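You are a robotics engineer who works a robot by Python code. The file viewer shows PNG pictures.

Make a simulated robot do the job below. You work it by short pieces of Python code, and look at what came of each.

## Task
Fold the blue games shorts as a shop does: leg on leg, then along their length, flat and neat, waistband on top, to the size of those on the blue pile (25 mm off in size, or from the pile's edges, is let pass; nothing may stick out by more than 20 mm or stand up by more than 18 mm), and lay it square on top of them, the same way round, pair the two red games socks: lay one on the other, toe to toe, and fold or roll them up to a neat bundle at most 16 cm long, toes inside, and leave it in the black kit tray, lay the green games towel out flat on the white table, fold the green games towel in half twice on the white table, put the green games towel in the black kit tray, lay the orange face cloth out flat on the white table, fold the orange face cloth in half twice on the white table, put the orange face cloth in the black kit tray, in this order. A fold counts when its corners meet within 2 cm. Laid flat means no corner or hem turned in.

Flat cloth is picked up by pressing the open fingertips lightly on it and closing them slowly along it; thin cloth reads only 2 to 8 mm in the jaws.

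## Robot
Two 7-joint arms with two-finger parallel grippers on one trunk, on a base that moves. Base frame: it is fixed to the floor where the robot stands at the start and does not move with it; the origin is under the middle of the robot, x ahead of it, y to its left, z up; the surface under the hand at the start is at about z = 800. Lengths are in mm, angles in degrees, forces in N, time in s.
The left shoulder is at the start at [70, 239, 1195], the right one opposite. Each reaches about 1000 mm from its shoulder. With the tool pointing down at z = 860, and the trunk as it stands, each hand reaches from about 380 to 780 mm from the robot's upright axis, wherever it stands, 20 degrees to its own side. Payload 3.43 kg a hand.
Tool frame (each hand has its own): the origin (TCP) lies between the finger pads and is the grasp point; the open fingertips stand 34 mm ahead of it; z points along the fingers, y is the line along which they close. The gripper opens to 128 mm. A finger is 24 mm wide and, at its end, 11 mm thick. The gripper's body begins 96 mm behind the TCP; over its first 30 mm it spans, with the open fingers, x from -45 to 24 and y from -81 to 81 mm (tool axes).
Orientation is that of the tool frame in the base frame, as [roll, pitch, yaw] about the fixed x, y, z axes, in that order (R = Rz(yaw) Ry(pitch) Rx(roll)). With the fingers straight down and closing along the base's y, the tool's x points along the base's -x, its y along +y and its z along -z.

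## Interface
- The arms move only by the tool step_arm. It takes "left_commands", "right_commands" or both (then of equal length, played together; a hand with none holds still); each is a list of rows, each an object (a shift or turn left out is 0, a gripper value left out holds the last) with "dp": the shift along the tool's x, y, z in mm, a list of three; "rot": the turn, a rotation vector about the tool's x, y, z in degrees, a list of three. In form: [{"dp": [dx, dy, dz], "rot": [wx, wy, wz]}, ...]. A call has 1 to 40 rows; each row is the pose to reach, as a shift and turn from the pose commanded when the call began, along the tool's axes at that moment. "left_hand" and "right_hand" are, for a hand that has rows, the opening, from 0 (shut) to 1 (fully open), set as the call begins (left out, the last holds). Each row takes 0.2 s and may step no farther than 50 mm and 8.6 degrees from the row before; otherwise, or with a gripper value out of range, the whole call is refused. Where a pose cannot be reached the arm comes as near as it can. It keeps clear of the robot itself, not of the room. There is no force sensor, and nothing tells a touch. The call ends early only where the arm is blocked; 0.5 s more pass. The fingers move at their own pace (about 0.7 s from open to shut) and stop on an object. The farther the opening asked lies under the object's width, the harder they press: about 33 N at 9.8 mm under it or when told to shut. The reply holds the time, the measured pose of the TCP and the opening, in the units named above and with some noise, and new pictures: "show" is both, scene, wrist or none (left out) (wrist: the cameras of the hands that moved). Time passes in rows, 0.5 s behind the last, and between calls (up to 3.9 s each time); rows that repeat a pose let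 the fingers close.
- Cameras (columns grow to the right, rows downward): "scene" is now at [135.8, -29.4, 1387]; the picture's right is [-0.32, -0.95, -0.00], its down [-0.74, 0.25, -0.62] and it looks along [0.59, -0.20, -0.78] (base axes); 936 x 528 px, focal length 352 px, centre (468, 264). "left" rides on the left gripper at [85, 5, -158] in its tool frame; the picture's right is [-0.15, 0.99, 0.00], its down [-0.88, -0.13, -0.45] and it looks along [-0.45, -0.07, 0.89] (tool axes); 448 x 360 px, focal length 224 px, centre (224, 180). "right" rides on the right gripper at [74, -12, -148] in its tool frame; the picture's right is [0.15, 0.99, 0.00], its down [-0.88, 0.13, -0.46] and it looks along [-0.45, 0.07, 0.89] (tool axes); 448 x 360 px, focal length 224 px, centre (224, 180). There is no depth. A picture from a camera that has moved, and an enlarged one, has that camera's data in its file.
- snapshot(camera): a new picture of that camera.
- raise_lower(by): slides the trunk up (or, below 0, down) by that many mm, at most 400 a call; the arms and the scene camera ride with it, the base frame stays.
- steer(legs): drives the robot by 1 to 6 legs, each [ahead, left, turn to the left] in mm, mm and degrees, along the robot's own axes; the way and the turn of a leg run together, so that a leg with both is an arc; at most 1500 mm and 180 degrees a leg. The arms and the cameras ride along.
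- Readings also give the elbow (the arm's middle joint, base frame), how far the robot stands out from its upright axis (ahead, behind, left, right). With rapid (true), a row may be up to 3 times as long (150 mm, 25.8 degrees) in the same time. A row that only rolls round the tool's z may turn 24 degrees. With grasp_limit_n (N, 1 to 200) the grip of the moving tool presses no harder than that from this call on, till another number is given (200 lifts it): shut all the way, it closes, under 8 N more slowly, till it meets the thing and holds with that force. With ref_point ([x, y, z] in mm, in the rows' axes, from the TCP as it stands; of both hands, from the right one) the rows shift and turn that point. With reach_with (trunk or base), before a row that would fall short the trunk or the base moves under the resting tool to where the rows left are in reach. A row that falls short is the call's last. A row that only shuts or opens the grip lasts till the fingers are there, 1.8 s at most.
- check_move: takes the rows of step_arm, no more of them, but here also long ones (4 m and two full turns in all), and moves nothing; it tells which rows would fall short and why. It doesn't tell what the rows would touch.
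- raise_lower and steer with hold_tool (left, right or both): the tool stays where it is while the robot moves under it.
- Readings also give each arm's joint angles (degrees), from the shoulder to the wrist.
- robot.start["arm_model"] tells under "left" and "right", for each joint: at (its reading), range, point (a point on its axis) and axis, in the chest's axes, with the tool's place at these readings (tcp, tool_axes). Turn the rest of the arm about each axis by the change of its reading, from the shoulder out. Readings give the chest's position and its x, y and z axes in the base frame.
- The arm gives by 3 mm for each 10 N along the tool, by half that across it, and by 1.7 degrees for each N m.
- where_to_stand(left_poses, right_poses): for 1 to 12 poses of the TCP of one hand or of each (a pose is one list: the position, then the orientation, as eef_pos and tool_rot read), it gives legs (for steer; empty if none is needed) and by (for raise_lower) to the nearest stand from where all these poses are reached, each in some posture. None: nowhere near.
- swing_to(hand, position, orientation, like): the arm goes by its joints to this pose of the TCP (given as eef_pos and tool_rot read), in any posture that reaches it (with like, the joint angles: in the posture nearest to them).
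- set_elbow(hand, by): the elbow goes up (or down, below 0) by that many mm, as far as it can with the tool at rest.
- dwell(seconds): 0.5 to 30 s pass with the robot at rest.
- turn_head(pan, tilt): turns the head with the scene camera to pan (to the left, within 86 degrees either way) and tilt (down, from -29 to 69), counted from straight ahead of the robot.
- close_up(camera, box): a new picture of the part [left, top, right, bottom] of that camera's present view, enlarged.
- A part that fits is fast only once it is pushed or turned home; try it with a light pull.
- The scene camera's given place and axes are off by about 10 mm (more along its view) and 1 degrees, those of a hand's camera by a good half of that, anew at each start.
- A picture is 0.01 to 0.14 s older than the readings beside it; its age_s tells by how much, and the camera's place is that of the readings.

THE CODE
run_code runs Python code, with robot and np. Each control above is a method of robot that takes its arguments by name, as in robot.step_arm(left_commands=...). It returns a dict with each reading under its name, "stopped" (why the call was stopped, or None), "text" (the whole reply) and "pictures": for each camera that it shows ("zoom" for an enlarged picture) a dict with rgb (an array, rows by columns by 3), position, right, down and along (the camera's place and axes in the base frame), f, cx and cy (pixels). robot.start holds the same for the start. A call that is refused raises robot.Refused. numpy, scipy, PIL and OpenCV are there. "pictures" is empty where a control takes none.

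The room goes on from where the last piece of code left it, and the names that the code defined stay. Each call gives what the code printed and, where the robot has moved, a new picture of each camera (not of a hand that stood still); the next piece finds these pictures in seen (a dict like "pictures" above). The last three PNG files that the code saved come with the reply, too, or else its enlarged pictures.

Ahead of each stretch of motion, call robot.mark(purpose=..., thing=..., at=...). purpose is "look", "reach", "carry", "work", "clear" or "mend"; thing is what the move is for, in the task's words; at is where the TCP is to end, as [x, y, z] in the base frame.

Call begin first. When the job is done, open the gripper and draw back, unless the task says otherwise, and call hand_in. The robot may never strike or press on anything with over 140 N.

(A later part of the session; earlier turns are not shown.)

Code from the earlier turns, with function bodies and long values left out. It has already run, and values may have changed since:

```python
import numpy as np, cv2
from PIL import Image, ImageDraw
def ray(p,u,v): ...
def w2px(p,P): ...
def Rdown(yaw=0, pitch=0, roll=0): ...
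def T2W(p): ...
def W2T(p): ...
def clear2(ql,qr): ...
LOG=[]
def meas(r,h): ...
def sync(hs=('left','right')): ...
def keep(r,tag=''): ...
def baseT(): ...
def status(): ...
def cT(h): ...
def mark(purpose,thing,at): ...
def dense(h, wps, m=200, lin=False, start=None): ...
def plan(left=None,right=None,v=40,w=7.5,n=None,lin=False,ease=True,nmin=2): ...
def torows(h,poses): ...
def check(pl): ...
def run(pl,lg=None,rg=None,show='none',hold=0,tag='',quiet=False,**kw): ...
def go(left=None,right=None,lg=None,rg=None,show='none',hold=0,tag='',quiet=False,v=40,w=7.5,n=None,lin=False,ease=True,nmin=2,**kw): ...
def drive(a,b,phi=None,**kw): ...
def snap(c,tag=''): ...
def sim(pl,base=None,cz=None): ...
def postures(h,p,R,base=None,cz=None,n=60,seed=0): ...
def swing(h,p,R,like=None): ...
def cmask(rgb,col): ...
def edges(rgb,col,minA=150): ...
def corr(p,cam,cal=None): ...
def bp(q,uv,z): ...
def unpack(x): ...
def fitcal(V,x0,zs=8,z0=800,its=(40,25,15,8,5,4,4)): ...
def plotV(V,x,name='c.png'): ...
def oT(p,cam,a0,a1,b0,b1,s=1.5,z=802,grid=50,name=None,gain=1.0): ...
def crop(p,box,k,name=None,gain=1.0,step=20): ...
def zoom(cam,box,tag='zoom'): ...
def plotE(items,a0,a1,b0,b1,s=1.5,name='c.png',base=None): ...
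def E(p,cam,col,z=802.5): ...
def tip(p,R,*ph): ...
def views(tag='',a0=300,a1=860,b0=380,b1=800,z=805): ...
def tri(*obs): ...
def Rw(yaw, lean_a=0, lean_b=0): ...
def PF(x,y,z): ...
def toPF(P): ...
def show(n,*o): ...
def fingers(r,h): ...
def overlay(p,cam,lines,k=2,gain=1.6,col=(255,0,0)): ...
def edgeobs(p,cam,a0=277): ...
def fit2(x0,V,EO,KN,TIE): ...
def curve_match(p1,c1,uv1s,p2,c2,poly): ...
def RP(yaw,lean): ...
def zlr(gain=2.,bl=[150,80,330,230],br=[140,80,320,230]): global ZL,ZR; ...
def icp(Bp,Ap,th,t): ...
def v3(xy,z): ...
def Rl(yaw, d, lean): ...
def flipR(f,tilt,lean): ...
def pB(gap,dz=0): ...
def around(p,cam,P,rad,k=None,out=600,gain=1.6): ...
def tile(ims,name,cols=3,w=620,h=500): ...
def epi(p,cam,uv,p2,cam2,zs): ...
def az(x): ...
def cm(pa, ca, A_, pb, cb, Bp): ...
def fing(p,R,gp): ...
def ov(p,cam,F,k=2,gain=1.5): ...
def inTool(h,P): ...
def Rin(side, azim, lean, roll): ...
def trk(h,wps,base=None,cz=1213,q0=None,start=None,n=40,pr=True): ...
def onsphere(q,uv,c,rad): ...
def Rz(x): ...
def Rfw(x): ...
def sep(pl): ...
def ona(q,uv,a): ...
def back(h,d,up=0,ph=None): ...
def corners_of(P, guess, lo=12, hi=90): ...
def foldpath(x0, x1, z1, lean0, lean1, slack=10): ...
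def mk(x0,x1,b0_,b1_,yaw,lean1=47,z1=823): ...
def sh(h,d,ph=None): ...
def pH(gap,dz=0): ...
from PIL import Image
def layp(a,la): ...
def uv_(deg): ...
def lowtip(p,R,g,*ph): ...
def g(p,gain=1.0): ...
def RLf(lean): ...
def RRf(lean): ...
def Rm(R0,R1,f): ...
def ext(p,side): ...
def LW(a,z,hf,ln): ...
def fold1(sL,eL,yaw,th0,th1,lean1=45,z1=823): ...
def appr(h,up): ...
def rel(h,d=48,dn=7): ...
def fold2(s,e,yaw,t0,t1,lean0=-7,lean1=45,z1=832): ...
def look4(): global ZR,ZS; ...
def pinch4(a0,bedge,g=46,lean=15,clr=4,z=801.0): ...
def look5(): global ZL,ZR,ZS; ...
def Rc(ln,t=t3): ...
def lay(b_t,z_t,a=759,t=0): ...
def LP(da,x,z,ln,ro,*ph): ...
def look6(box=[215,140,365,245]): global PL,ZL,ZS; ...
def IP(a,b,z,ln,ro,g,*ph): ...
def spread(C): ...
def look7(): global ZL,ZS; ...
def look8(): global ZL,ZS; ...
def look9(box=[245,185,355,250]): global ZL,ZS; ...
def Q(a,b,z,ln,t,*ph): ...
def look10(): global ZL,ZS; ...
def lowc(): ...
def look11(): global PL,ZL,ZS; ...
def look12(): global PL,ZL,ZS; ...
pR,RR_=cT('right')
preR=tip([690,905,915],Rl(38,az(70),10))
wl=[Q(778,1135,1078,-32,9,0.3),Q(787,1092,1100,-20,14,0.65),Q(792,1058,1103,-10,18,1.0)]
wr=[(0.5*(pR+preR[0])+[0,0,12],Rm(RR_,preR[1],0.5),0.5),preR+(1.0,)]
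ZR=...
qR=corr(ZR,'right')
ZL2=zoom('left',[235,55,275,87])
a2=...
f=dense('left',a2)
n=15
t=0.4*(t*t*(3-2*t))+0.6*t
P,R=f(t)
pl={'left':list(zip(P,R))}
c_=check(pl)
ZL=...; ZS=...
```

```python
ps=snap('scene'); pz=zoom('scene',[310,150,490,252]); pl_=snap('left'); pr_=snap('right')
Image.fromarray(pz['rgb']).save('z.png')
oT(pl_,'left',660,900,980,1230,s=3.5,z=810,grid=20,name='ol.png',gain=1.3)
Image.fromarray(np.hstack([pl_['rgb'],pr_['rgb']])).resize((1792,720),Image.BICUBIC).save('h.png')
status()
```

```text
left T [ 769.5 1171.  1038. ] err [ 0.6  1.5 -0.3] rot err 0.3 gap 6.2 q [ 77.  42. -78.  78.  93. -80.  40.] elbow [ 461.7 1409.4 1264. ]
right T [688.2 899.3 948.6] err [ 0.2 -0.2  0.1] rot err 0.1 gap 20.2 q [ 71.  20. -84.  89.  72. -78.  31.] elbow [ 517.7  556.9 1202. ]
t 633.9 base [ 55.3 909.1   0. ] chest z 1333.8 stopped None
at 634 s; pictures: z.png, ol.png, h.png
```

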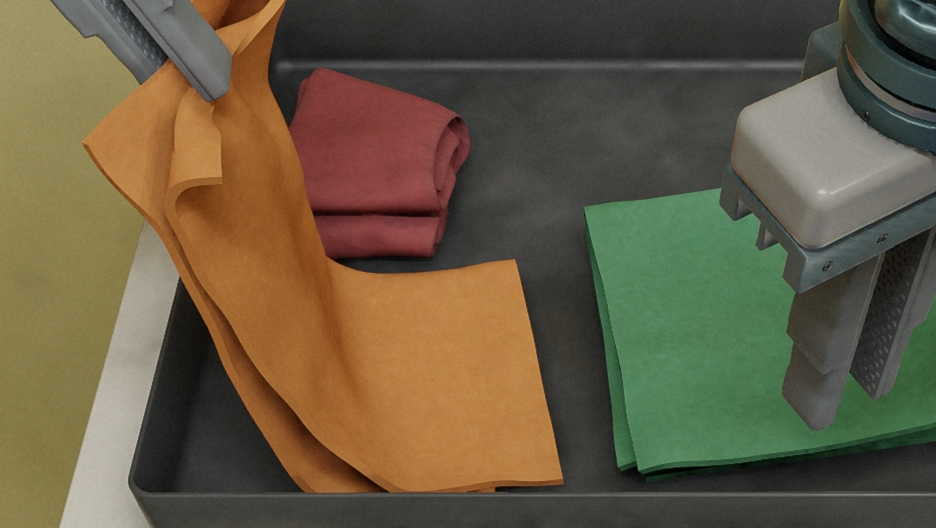

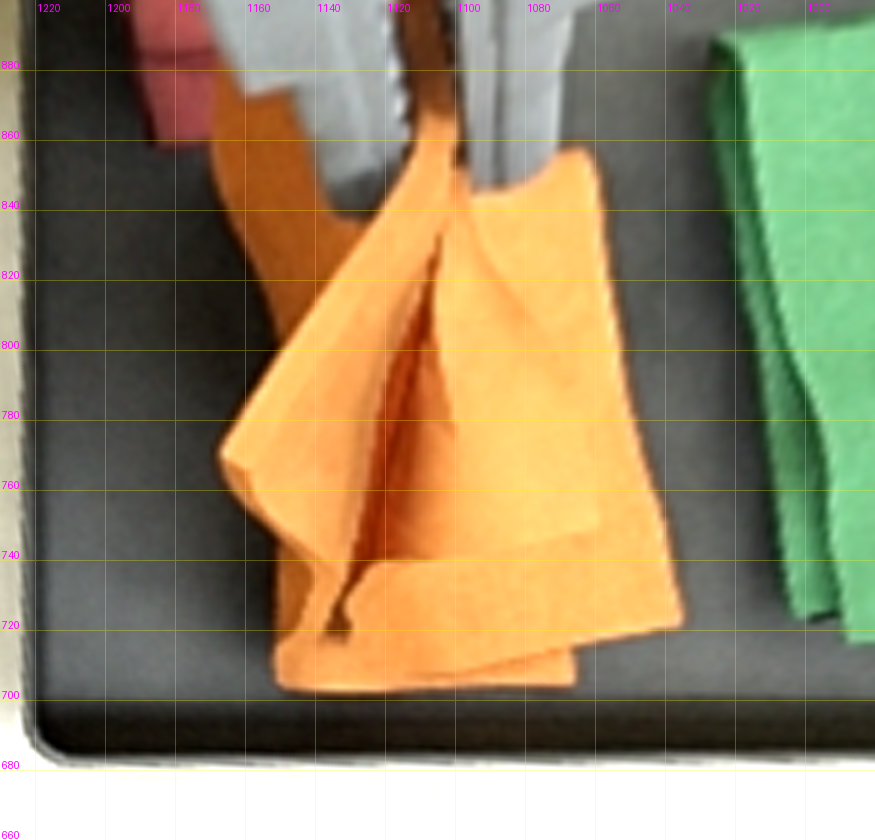

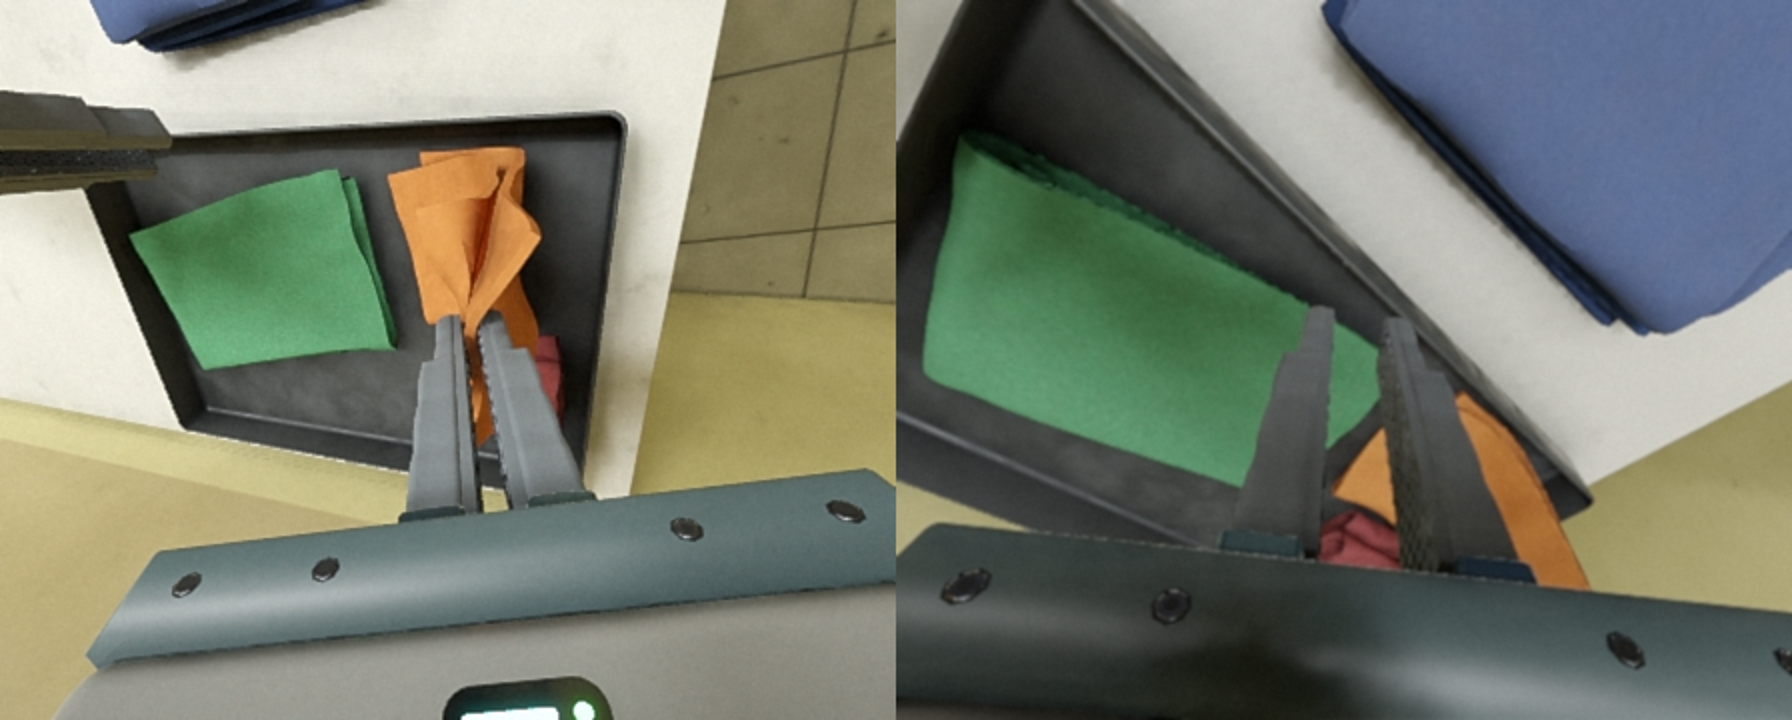

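```python
for i in range(len(LOG)-30,len(LOG)):
    e=LOG[i]; print(i,e['cam'],e['tag'],e['p']['rgb'].shape, None if e['r'] is None else (e['r'].get('time'), np.round(W2T(e['r']['left_eef_pos'])) if 'left_eef_pos' in e['r'] else None))
```

```text
641 scene zoom (528, 936, 3) None
642 left zoom (360, 448, 3) None
643 scene zoom (528, 936, 3) None
644 left zoom (360, 448, 3) None
645 scene zoom (528, 936, 3) None
646 left  (360, 448, 3) (610.6, array([ 768., 1089., 1122.]))
647 scene zoom (528, 936, 3) None
648 right  (360, 448, 3) (610.6, array([ 768., 1089., 1122.]))
649 right zoom (360, 448, 3) None
650 left zoom (360, 448, 3) None
651 scene zoom (528, 936, 3) None
652 left  (360, 448, 3) (616.6, array([ 769., 1189., 1034.]))
653 scene zoom (528, 936, 3) None
654 left zoom (360, 448, 3) None
655 left  (360, 448, 3) (619.4, array([ 769., 1183., 1076.]))
656 left zoom (360, 448, 3) None
657 scene zoom (528, 936, 3) None
658 scene drive (528, 936, 3) (624.6, array([ 768., 1180., 1076.]))
659 right  (360, 448, 3) (629.0, array([ 791., 1065., 1137.]))
660 right zoom (360, 448, 3) None
661 scene zoom (528, 936, 3) None
662 left zoom (360, 448, 3) None
663 left zoom (360, 448, 3) None
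664 left  (360, 448, 3) (633.9, array([ 770., 1171., 1038.]))
665 left zoom (360, 448, 3) None
666 scene zoom (528, 936, 3) None
667 scene  (528, 936, 3) (633.9, array([ 770., 1171., 1038.]))
668 scene zoom (528, 936, 3) None
669 left  (360, 448, 3) (633.9, array([ 770., 1171., 1038.]))
670 right  (360, 448, 3) (633.9, array([ 770., 1171., 1038.]))
at 634 s; pictures: none, as the robot has not moved
```

```python
def sheet(ids,name,W=900):
    ims=[]
    for i in ids:
        im=Image.fromarray(LOG[i]['p']['rgb']); im=im.resize((W,int(im.height*W/im.width)),Image.BICUBIC); ImageDraw.Draw(im).text((5,5),str(i)+' '+LOG[i]['cam'],fill=(255,0,255)); ims.append(im)
    H=max(i.height for i in ims); n=len(ims); r=(n+1)//2
    S=Image.new('RGB',(2*W,r*H))
    for k,im in enumerate(ims): S.paste(im,((k%2)*W,(k//2)*H))
    S.save(name)
sheet([647,651,653,657],'a.png'); sheet([649,650,654,656],'b.png',W=700); sheet([660,661,662,663],'c.png',W=700)
```

```text
at 634 s; pictures: a.png, b.png, c.png
```

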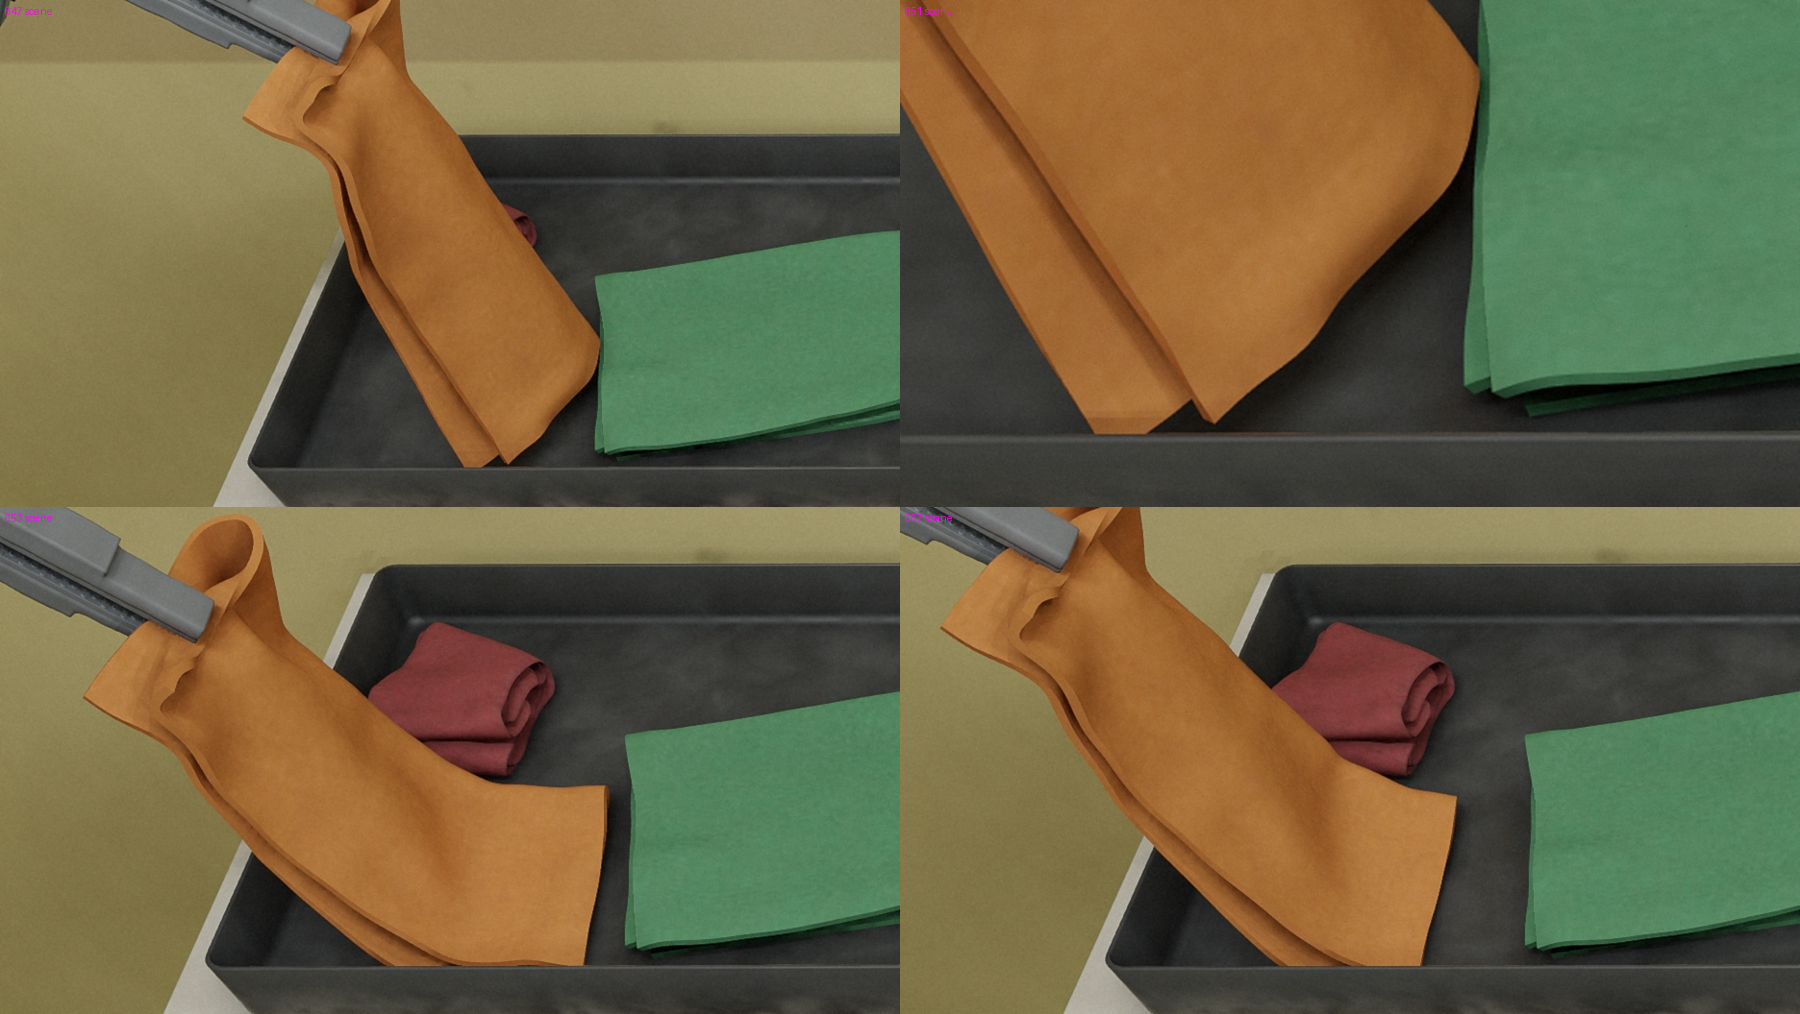

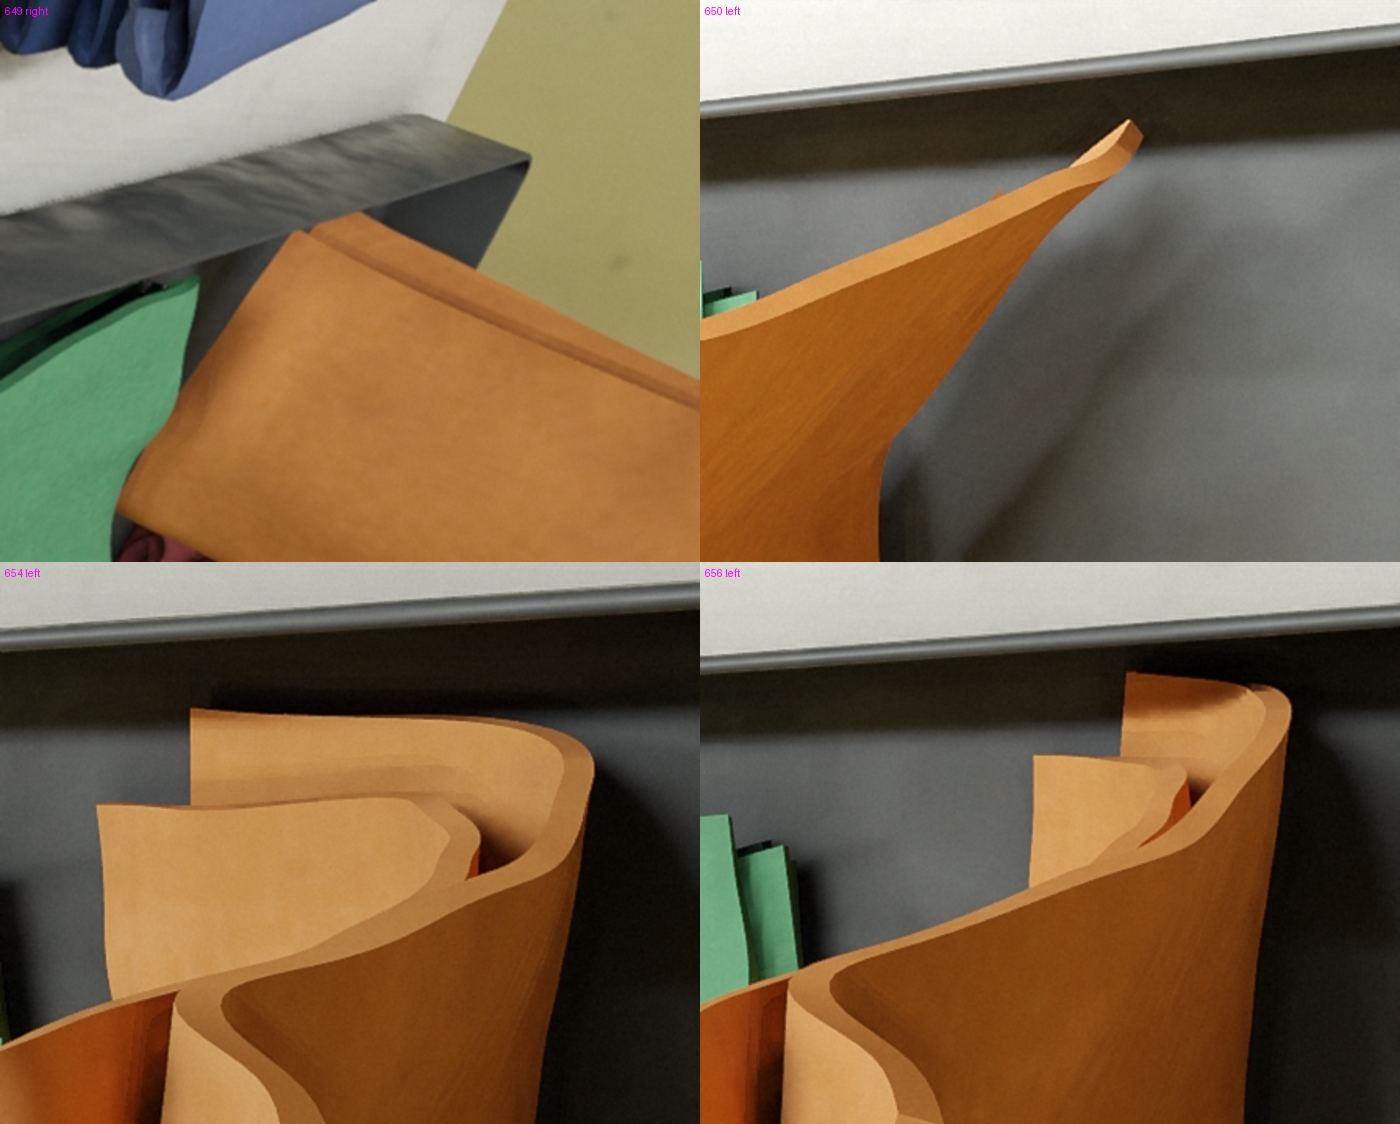

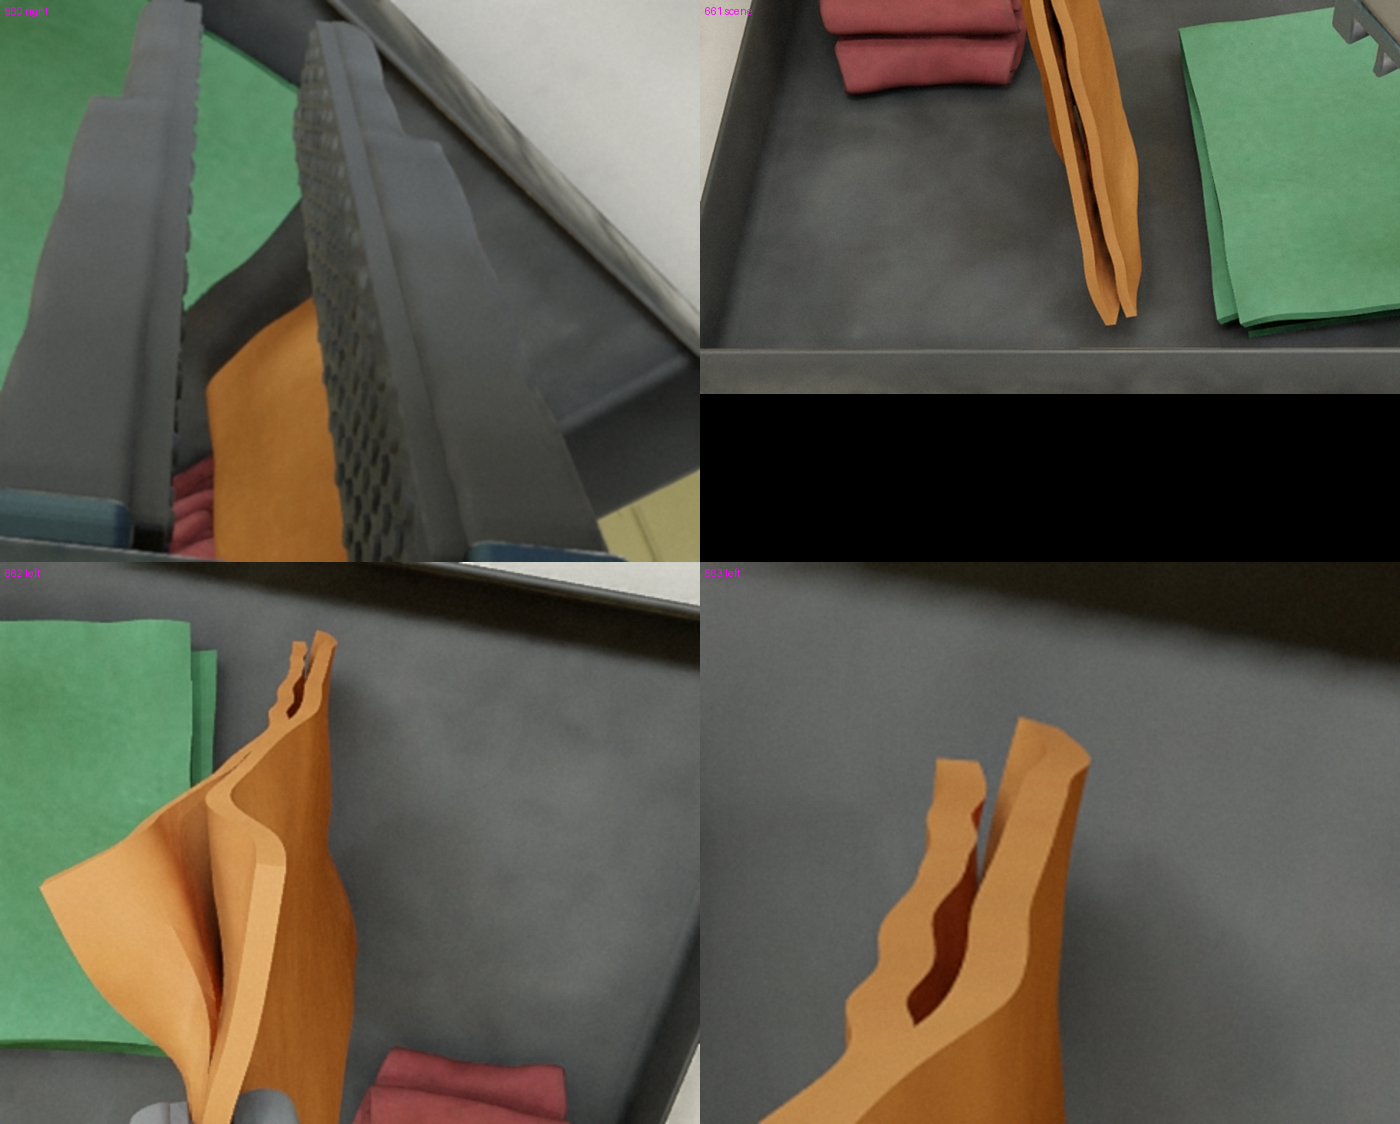

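```python
R38=Rdown(38)
pl=plan(right=[tip([725,1030,870],R38),tip([738,1064,830],R38),tip([738,1064,812],R38),tip([750,1054,812],R38),tip([724,1044,822],R38),tip([724,1044,807],R38)])
c_=check(pl); sim(pl)
```

```text
every row is in reach
right ik err 6.3 q end [ 67. -15. -91.  32.  74. -74.  12.]
clear [ 20.4 227.2]
at 634 s; pictures: scene
```

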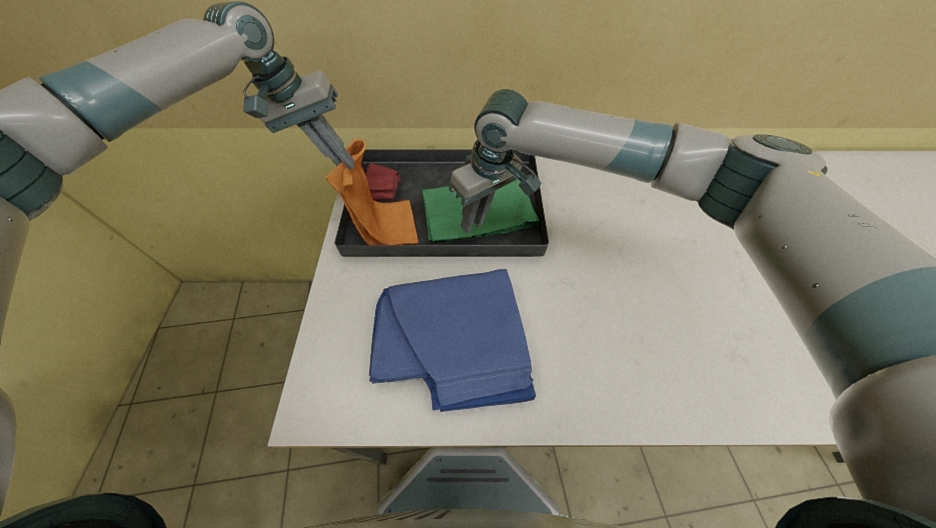

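```python
qz=corr(pz,'scene')
def hit_a(q,uv,a):
    d=ray(q,*uv); return q['position']+d*((a-q['position'][0])/d[0])
print('L2 hem'); 
for uv,a in zip([(563,484),(480,486),(400,490),(350,467),(300,420),(250,360),(220,305),(190,265),(168,225),(168,190),(222,180)],[722,716,708,708,708,710,712,714,716,716,716]): print(uv,hit_a(qz,uv,a))
print('L1 hem')
for uv,a in zip([(305,490),(265,430),(220,360),(180,270),(150,222),(85,147)],[704,704,704,708,712,715]): print(uv,hit_a(qz,uv,a))
print(corr(pl_,'left')['position'],qz['position'])
pzl=zoom('left',[185,60,285,140]); oT(pzl,'left',675,765,1015,1135,s=8,z=810,grid=10,name='ol.png',gain=1.3)
pg=zoom('scene',[430,140,560,245]); Image.fromarray(pg['rgb']).save('z.png')
```

```text
L2 hem
(563, 484) [ 722.  1034.7  806.7]
(480, 486) [ 716.  1072.7  812.9]
(400, 490) [ 708.  1108.   820.3]
(350, 467) [ 708.  1127.6  837.9]
(300, 420) [ 708.  1142.4  872.1]
(250, 360) [ 710.  1155.   910.3]
(220, 305) [ 712.  1159.4  942.5]
(190, 265) [ 714.  1166.   963.9]
(168, 225) [ 716.  1169.2  984.3]
(168, 190) [ 716.  1163.6 1003.2]
(222, 180) [ 716.  1141.4 1008.5]
L1 hem
(305, 490) [ 704.  1150.5  825.4]
(265, 430) [ 704.  1157.8  870. ]
(220, 360) [ 704.  1164.8  917.2]
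(180, 270) [ 708.  1167.9  967.4]
(150, 222) [ 712.  1173.8  990. ]
(85, 147) [ 715.  1187.7 1026. ]
[ 681.1 1209.6 1186.2] [ 202.2  912.2 1506.2]
at 634 s; pictures: ol.png, z.png
```

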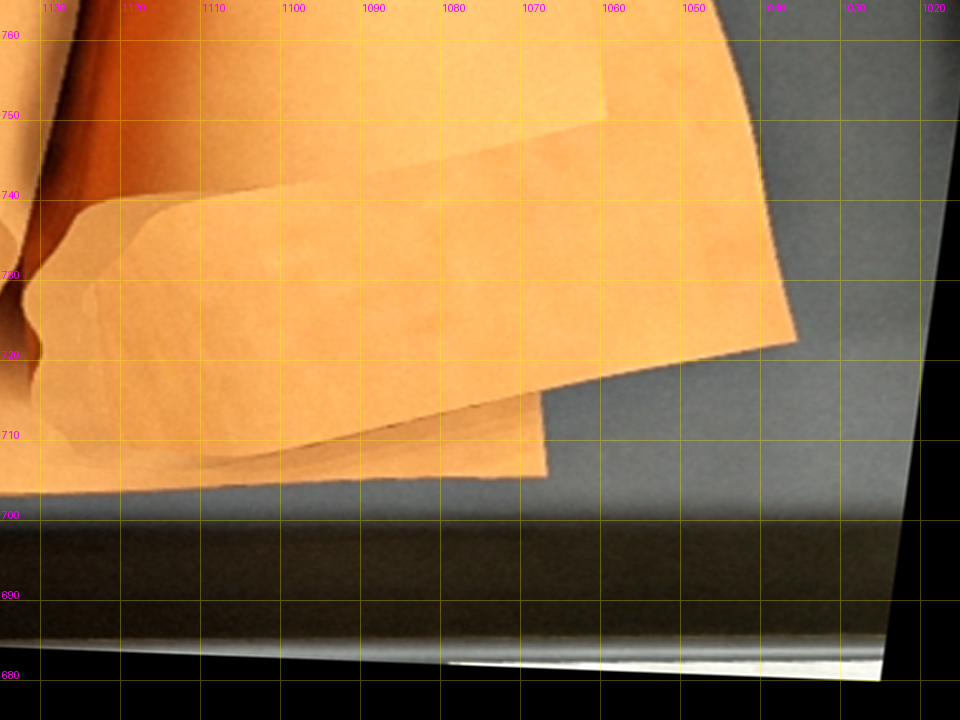

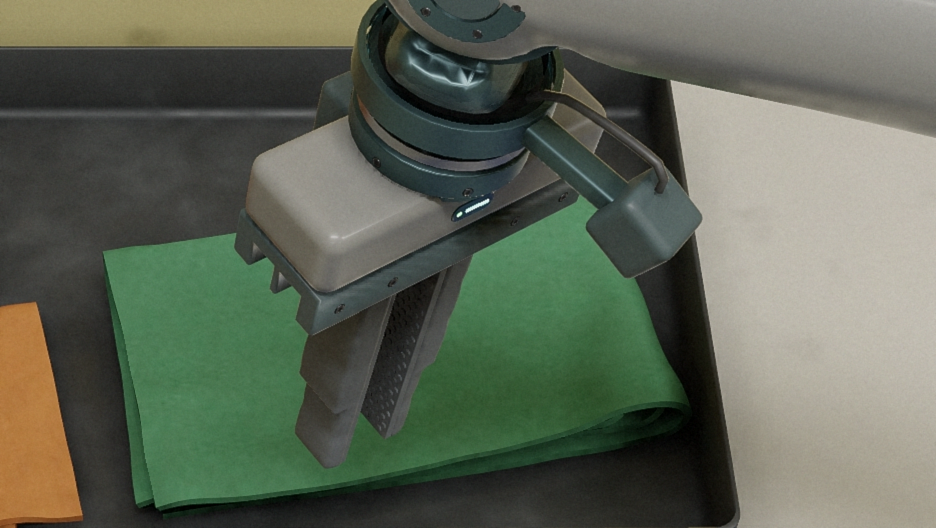

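```python
R38=Rdown(38)
wr=[tip([722,1025,880],R38),tip([736,1067,835],R38),tip([736,1067,811],R38),tip([748,1063,811],R38),tip([726,1046,820],R38),tip([726,1046,807],R38)]
wl=[Q(770,1160,1006,-28,6)]
wl2=wl+[Q(765,1185,972,-20,6),Q(765,1196,945,-10,6),Q(768,1160,930,10,6),Q(770,1110,885,25,6),Q(772,1075,833,40,6)]
for cz in (1334,1290,1260,1230):
    print('cz',cz)
    pl=plan(left=wl,right=wr); sim(pl,cz=cz)
    e,qs=trk('left',wl2,cz=cz,pr=False); print('left fold',round(e,1),np.round(qs[-1]),np.round(qs.min(0)),np.round(qs.max(0)))
print([j['range'] for j in robot.start['arm_model']['left']['joints']] if 'joints' in robot.start['arm_model']['left'] else robot.start['arm_model']['left'].keys())
```

```text
cz 1334
left ik err 0.5 q end [ 73.  43. -73.  73. 100. -76.  32.]
right ik err 8.4 q end [ 67. -17. -91.  30.  74. -74.  11.]
clear [ 21.1 226.5]
left fold 2.8 [  67.  -15. -107.   10.   64.  -90.   39.] [  67.  -15. -107.   10.   64.  -95.   32.] [ 78.  43. -73.  75. 100. -76.  54.]
cz 1290
left ik err 0.1 q end [ 76.  43. -72.  74. 101. -79.  34.]
right ik err 0.5 q end [ 70. -13. -89.  40.  73. -79.  16.]
clear [ 21.5 234.2]
left fold 0.5 [  73.   -6. -106.   30.   66.  -98.   48.] [  73.   -6. -106.   30.   66.  -99.   34.] [ 82.  43. -73.  75. 101. -79.  55.]
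cz 1260
left ik err 0.1 q end [ 79.  43. -72.  75. 102. -81.  35.]
right ik err 0.4 q end [ 72. -11. -89.  44.  75. -81.  18.]
clear [ 21.4 248.2]
left fold 0.5 [  76.   -4. -105.   37.   67. -101.   50.] [  76.   -4. -105.   37.   67. -101.   35.] [ 84.  43. -72.  76. 102. -81.  55.]
cz 1230
left ik err 0.2 q end [ 81.  43. -71.  75. 103. -84.  36.]
right ik err 0.3 q end [ 75. -10. -88.  47.  76. -83.  20.]
clear [ 21.3 258. ]
left fold 0.5 [  79.   -2. -105.   42.   68. -104.   52.] [  79.   -2. -105.   42.   68. -104.   37.] [ 86.  43. -72.  76. 103. -84.  55.]
dict_keys(['at', 'range', 'point', 'axis', 'slides', 'tcp', 'tool_axes'])
at 634 s; pictures: none, as the robot has not moved
```

```python
print(robot.start['arm_model']['left']['range'])
mark('mend','orange face cloth',tip([736,1067,830],R38)[0])
r=keep(robot.raise_lower(by=-45,hold_tool='both'),'trunk'); sync(); status()
pl=plan(left=[Q(770,1166,1006,-27,6)],right=[tip([720,1020,885],R38),tip([736,1066,830],R38)],v=32)
c_=check(pl); sim(pl)
if 'every row' in c_['text']:
    run(pl,rg=22,hold=1)
    pl_=snap('left'); pr_=snap('right'); pz=zoom('scene',[320,160,470,245])
    Image.fromarray(pz['rgb']).save('z.png')
    pzl=zoom('left',[150,40,310,168]); oT(pzl,'left',675,775,1005,1135,s=7,z=810,grid=10,name='ol.png',gain=1.3)
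    Image.fromarray(np.hstack([pl_['rgb'],pr_['rgb']])).resize((1792,720),Image.BICUBIC).save('h.png')
```

```text
[[-66.0, 170.0], [-23.0, 147.0], [-147.0, 147.0], [2.0, 144.0], [-164.0, 164.0], [-115.0, 115.0], [-172.0, 172.0]]
left T [ 770.2 1171.1 1038.5] err [0. 0. 0.] rot err 0.0 gap 6.2 q [ 80.  42. -76.  78.  95. -83.  42.] elbow [ 464.6 1410.7 1240. ]
right T [688.5 899.1 949.3] err [0. 0. 0.] rot err 0.0 gap 20.2 q [ 74.  20. -83.  92.  75. -82.  32.] elbow [ 524.7  553.5 1182. ]
t 635.2 base [ 55.3 909.1   0. ] chest z 1288.6 stopped None
every row is in reach
left ik err 0.1 q end [ 77.  43. -73.  74. 101. -80.  34.]
right ik err 0.4 q end [ 72. -18. -88.  31.  75. -79.  12.]
clear [ 25.3 244.3]
left T [ 768.2 1180.8 1035.9] err [-0.2 -0.5 -0.4] rot err 0.2 gap 6.2 q [ 76.  45. -72.  78. 100. -80.  36.] elbow [ 446.5 1428.9 1223. ]
right T [ 736.5 1066.3  862.6] err [ 0.5  0.3 -1.4] rot err 0.3 gap 22.1 q [ 72. -16. -87.  37.  73. -81.  15.] elbow [ 510.1  816.4 1165. ]
t 638.4 base [ 55.3 909.1   0. ] chest z 1288.7 stopped None
at 638 s; pictures: scene, right, left, z.png, ol.png, h.png
```

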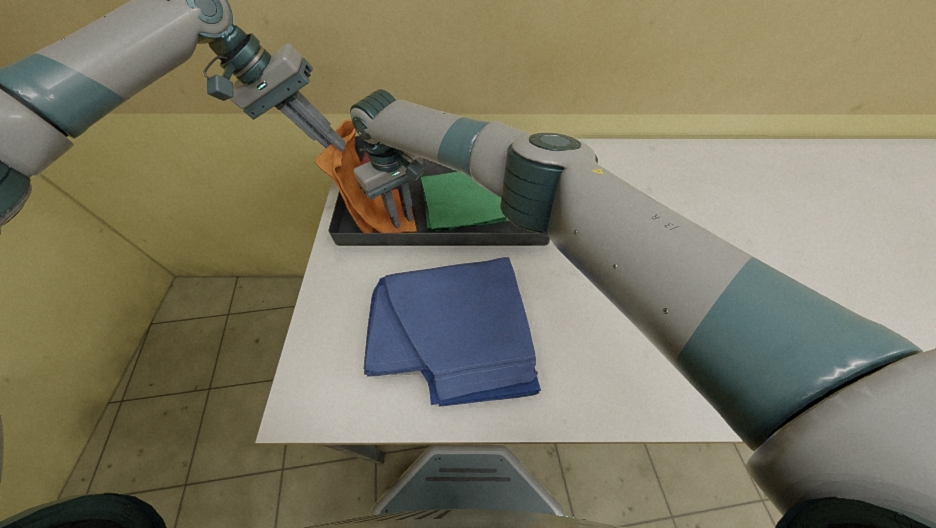

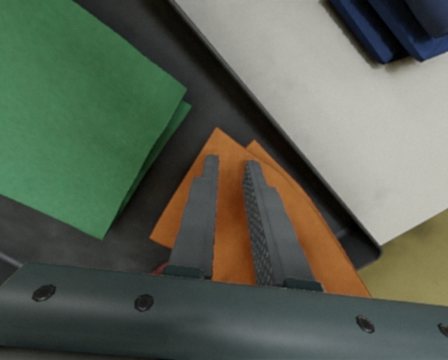

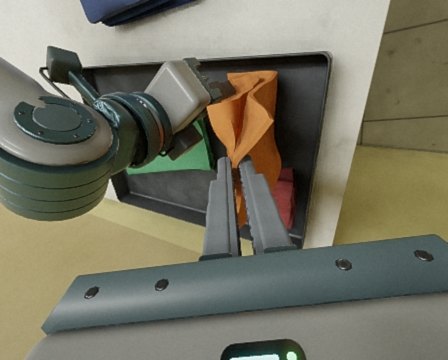

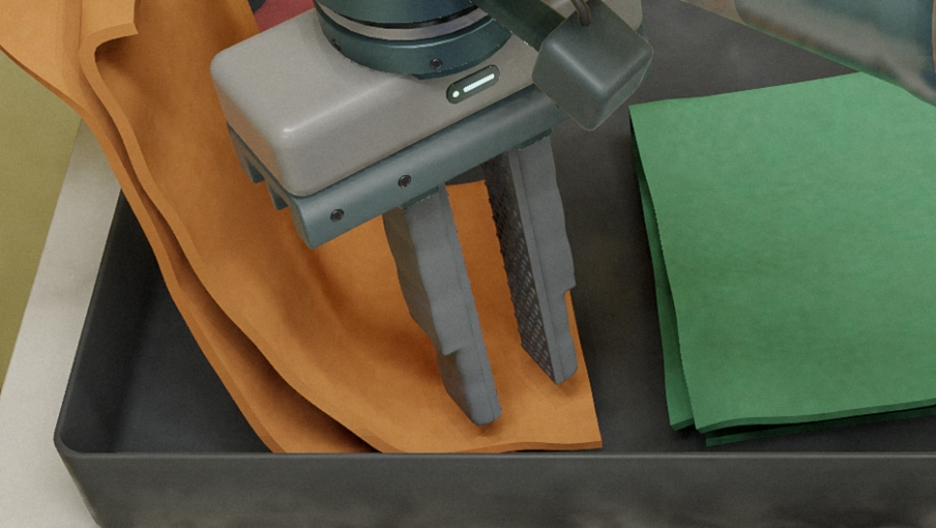

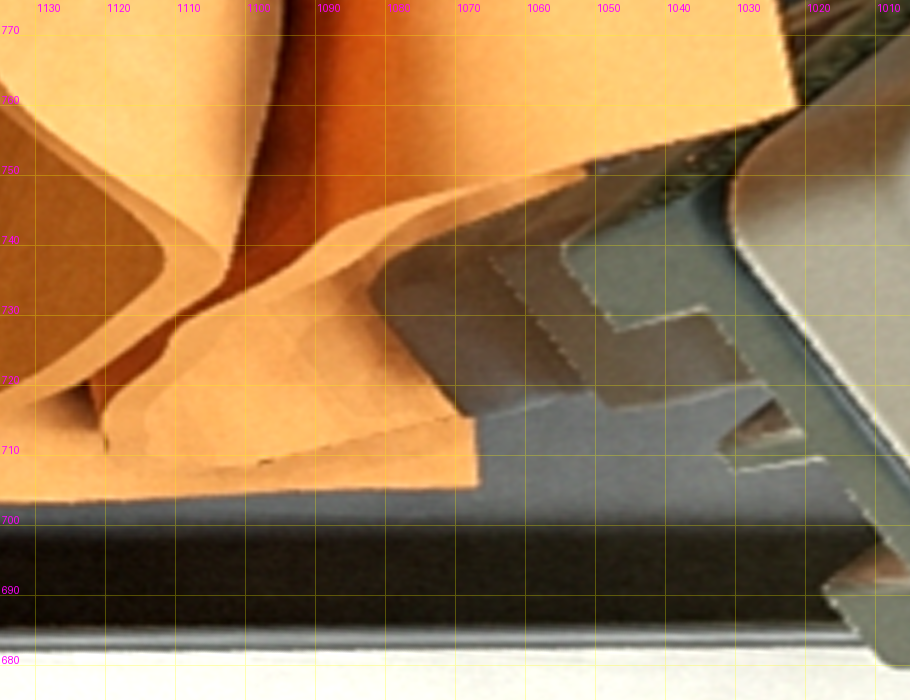

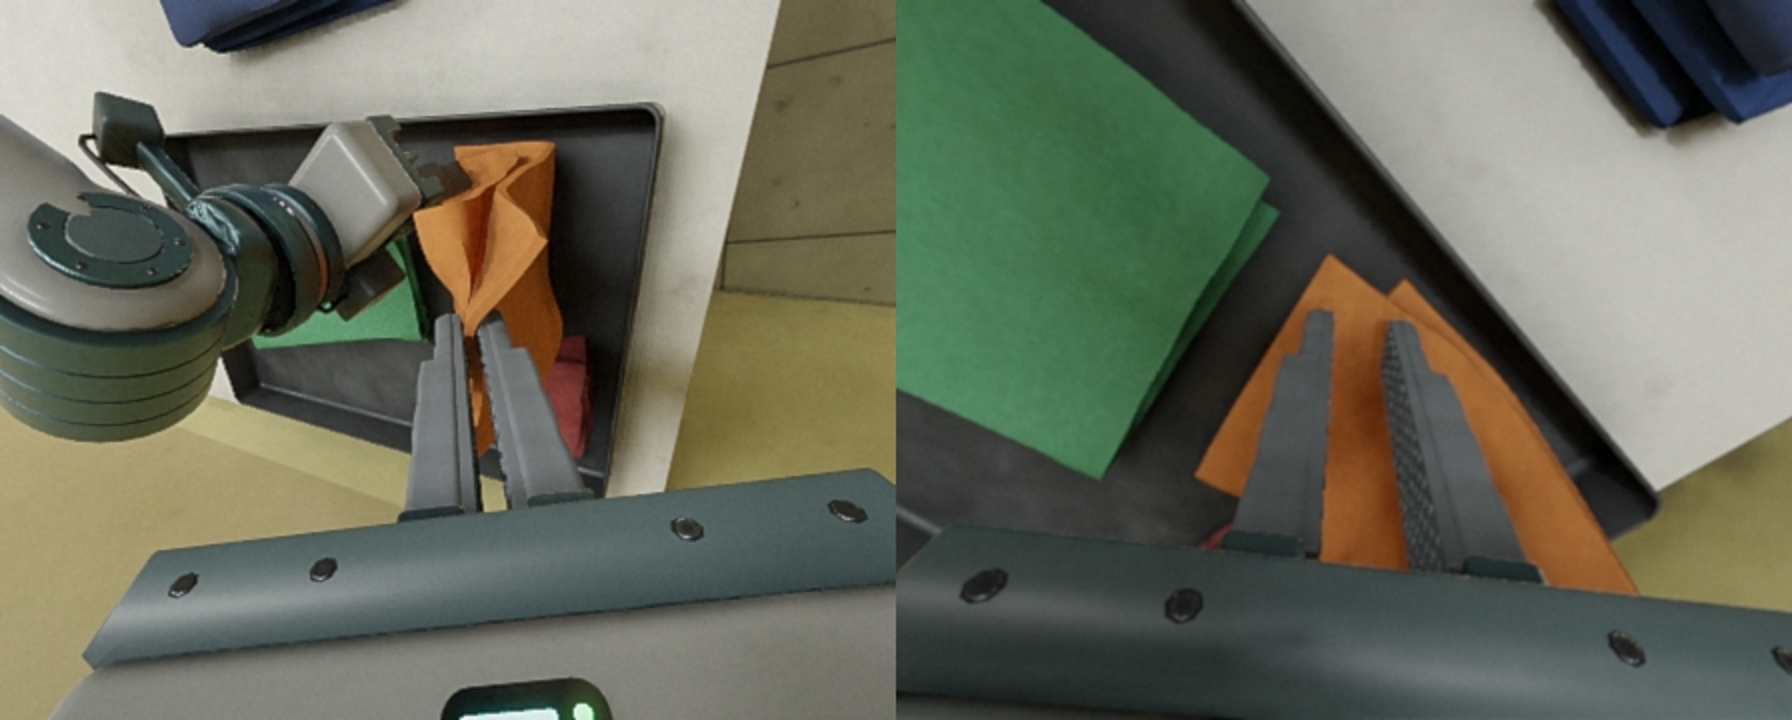

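```python
mark('mend','orange face cloth',tip([727,1048,823],R38)[0])
pl=plan(right=[tip([736,1066,812],R38)],n=3)
pl['right']+=[tip([736+12.5*s,1066-5*s,812],R38) for s in (0.15,0.45,0.8,1,1)]
pl['right']+=[tip([748,1061,820],R38),tip([742,1057,825],R38),tip([733,1052,825],R38),tip([728,1049,824],R38)]
c_=check(pl)
if 'every row' in c_['text']:
    run(pl)
    pr_=snap('right'); pzr=zoom('right',[160,100,300,212]); pz=zoom('scene',[330,170,460,243])
    Image.fromarray(pz['rgb']).save('z.png')
    oT(pzr,'right',680,780,990,1110,s=7,z=810,grid=10,name='ol.png',gain=1.5)
    Image.fromarray(pzr['rgb']).resize((896,720),Image.BICUBIC).save('h.png')
```

```text
every row is in reach
left T [ 768.3 1180.8 1036. ] err [-0.1 -0.5 -0.3] rot err 0.2 gap 6.2 q [ 77.  45. -72.  78. 100. -80.  36.] elbow [ 446.5 1428.9 1222. ]
right T [ 727.7 1048.4  856.9] err [-0.3 -0.6 -1.1] rot err 0.2 gap 22.1 q [ 72. -11. -89.  46.  74. -81.  20.] elbow [ 519.4  783.4 1159. ]
t 641.2 base [ 55.3 909.1   0. ] chest z 1288.1 stopped None
at 641 s; pictures: scene, right, z.png, ol.png, h.png
```

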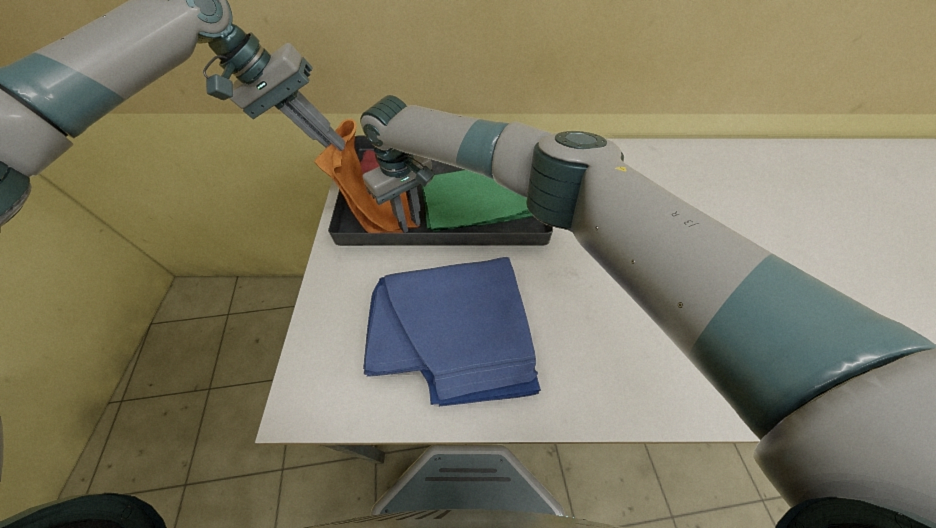

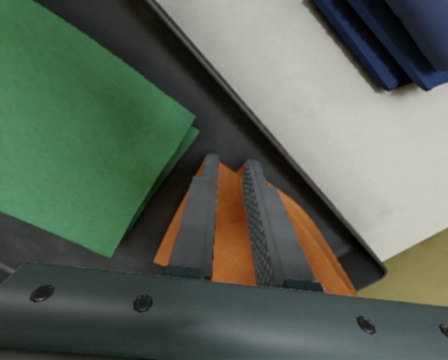

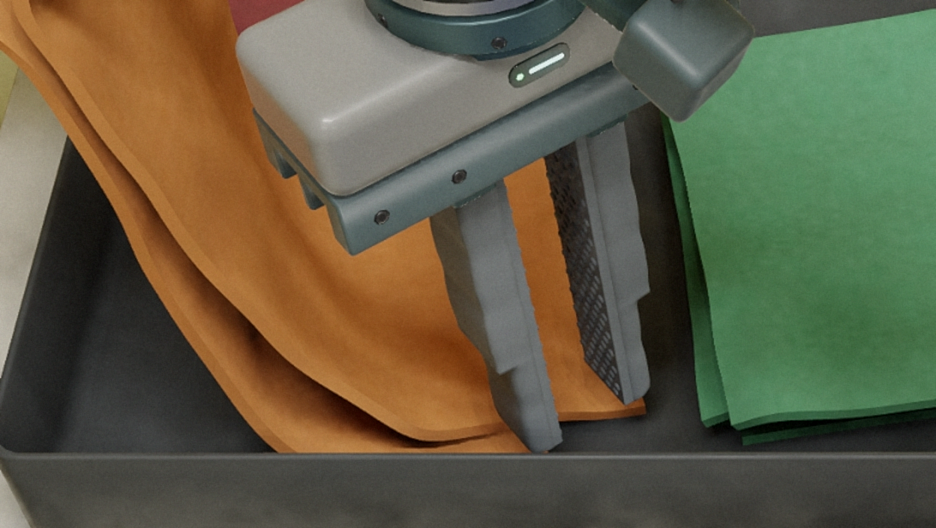

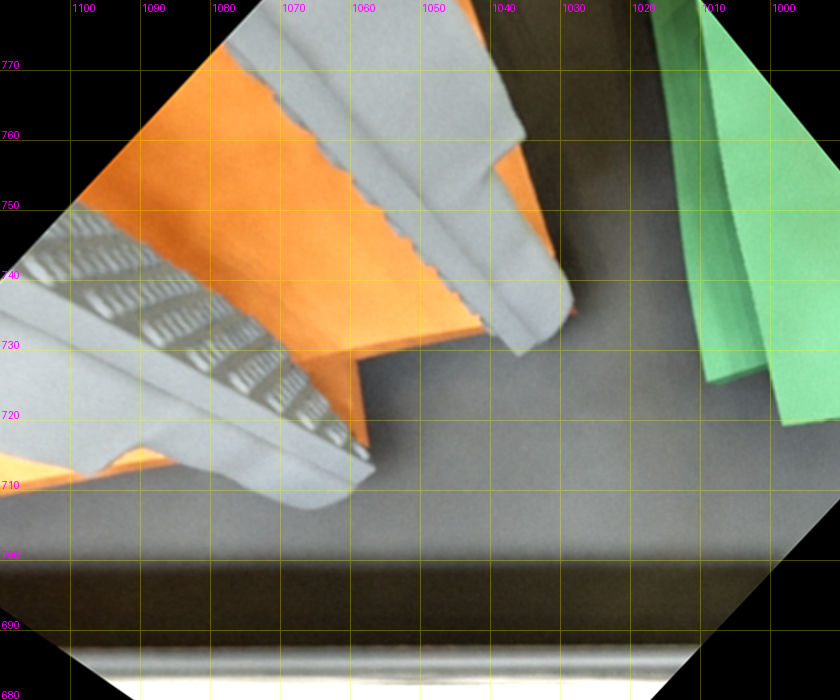

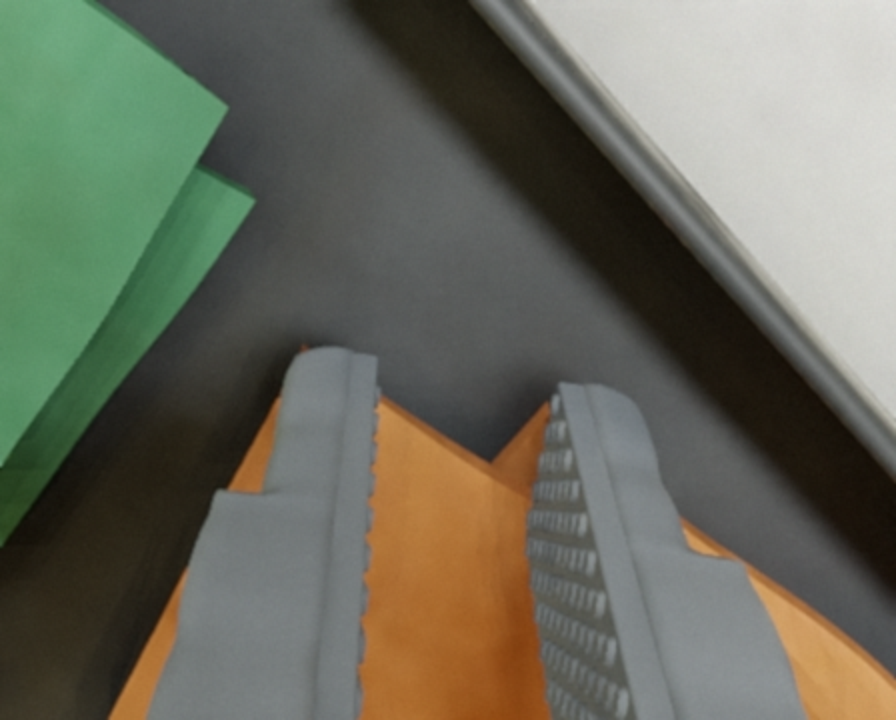

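```python
pzl=zoom('left',[190,45,290,125])
def foot(c,yaw,g_):
    n=az(yaw); d=az(yaw+90); c=np.array(c,float); out=[]
    for sg in(-1,1): out.append([c+sg*g_/2*d+12*n,c+sg*(g_/2+11)*d+12*n,c+sg*(g_/2+11)*d-12*n,c+sg*g_/2*d-12*n])
    return np.array(out)
def draw(name,polys,a0,a1,b0,b1,s,col=(255,0,0)):
    im=Image.open(name).convert('RGB'); D=ImageDraw.Draw(im)
    for P in polys:
        pts=[((b1-p[1])*s,(a1-p[0])*s) for p in P]; D.line(pts+[pts[0]],fill=col,width=1)
    im.save(name)
F=foot((724.5,1046),40,24)
oT(pzl,'left',680,780,990,1110,s=7,z=810,grid=10,name='o1.png',gain=1.3); draw('o1.png',F,680,780,990,1110,7)
oT(pzr,'right',680,780,990,1110,s=7,z=810,grid=10,name='o2.png',gain=1.5); draw('o2.png',F,680,780,990,1110,7)
Image.fromarray(pzl['rgb']).resize((896,720),Image.BICUBIC).save('h.png')
print(corr(pzr,'right')['position'],corr(pzl,'left')['position'])
```

```text
[675.2 988.3 998.3] [ 677.8 1242.7 1174.2]
at 641 s; pictures: o1.png, o2.png, h.png
```

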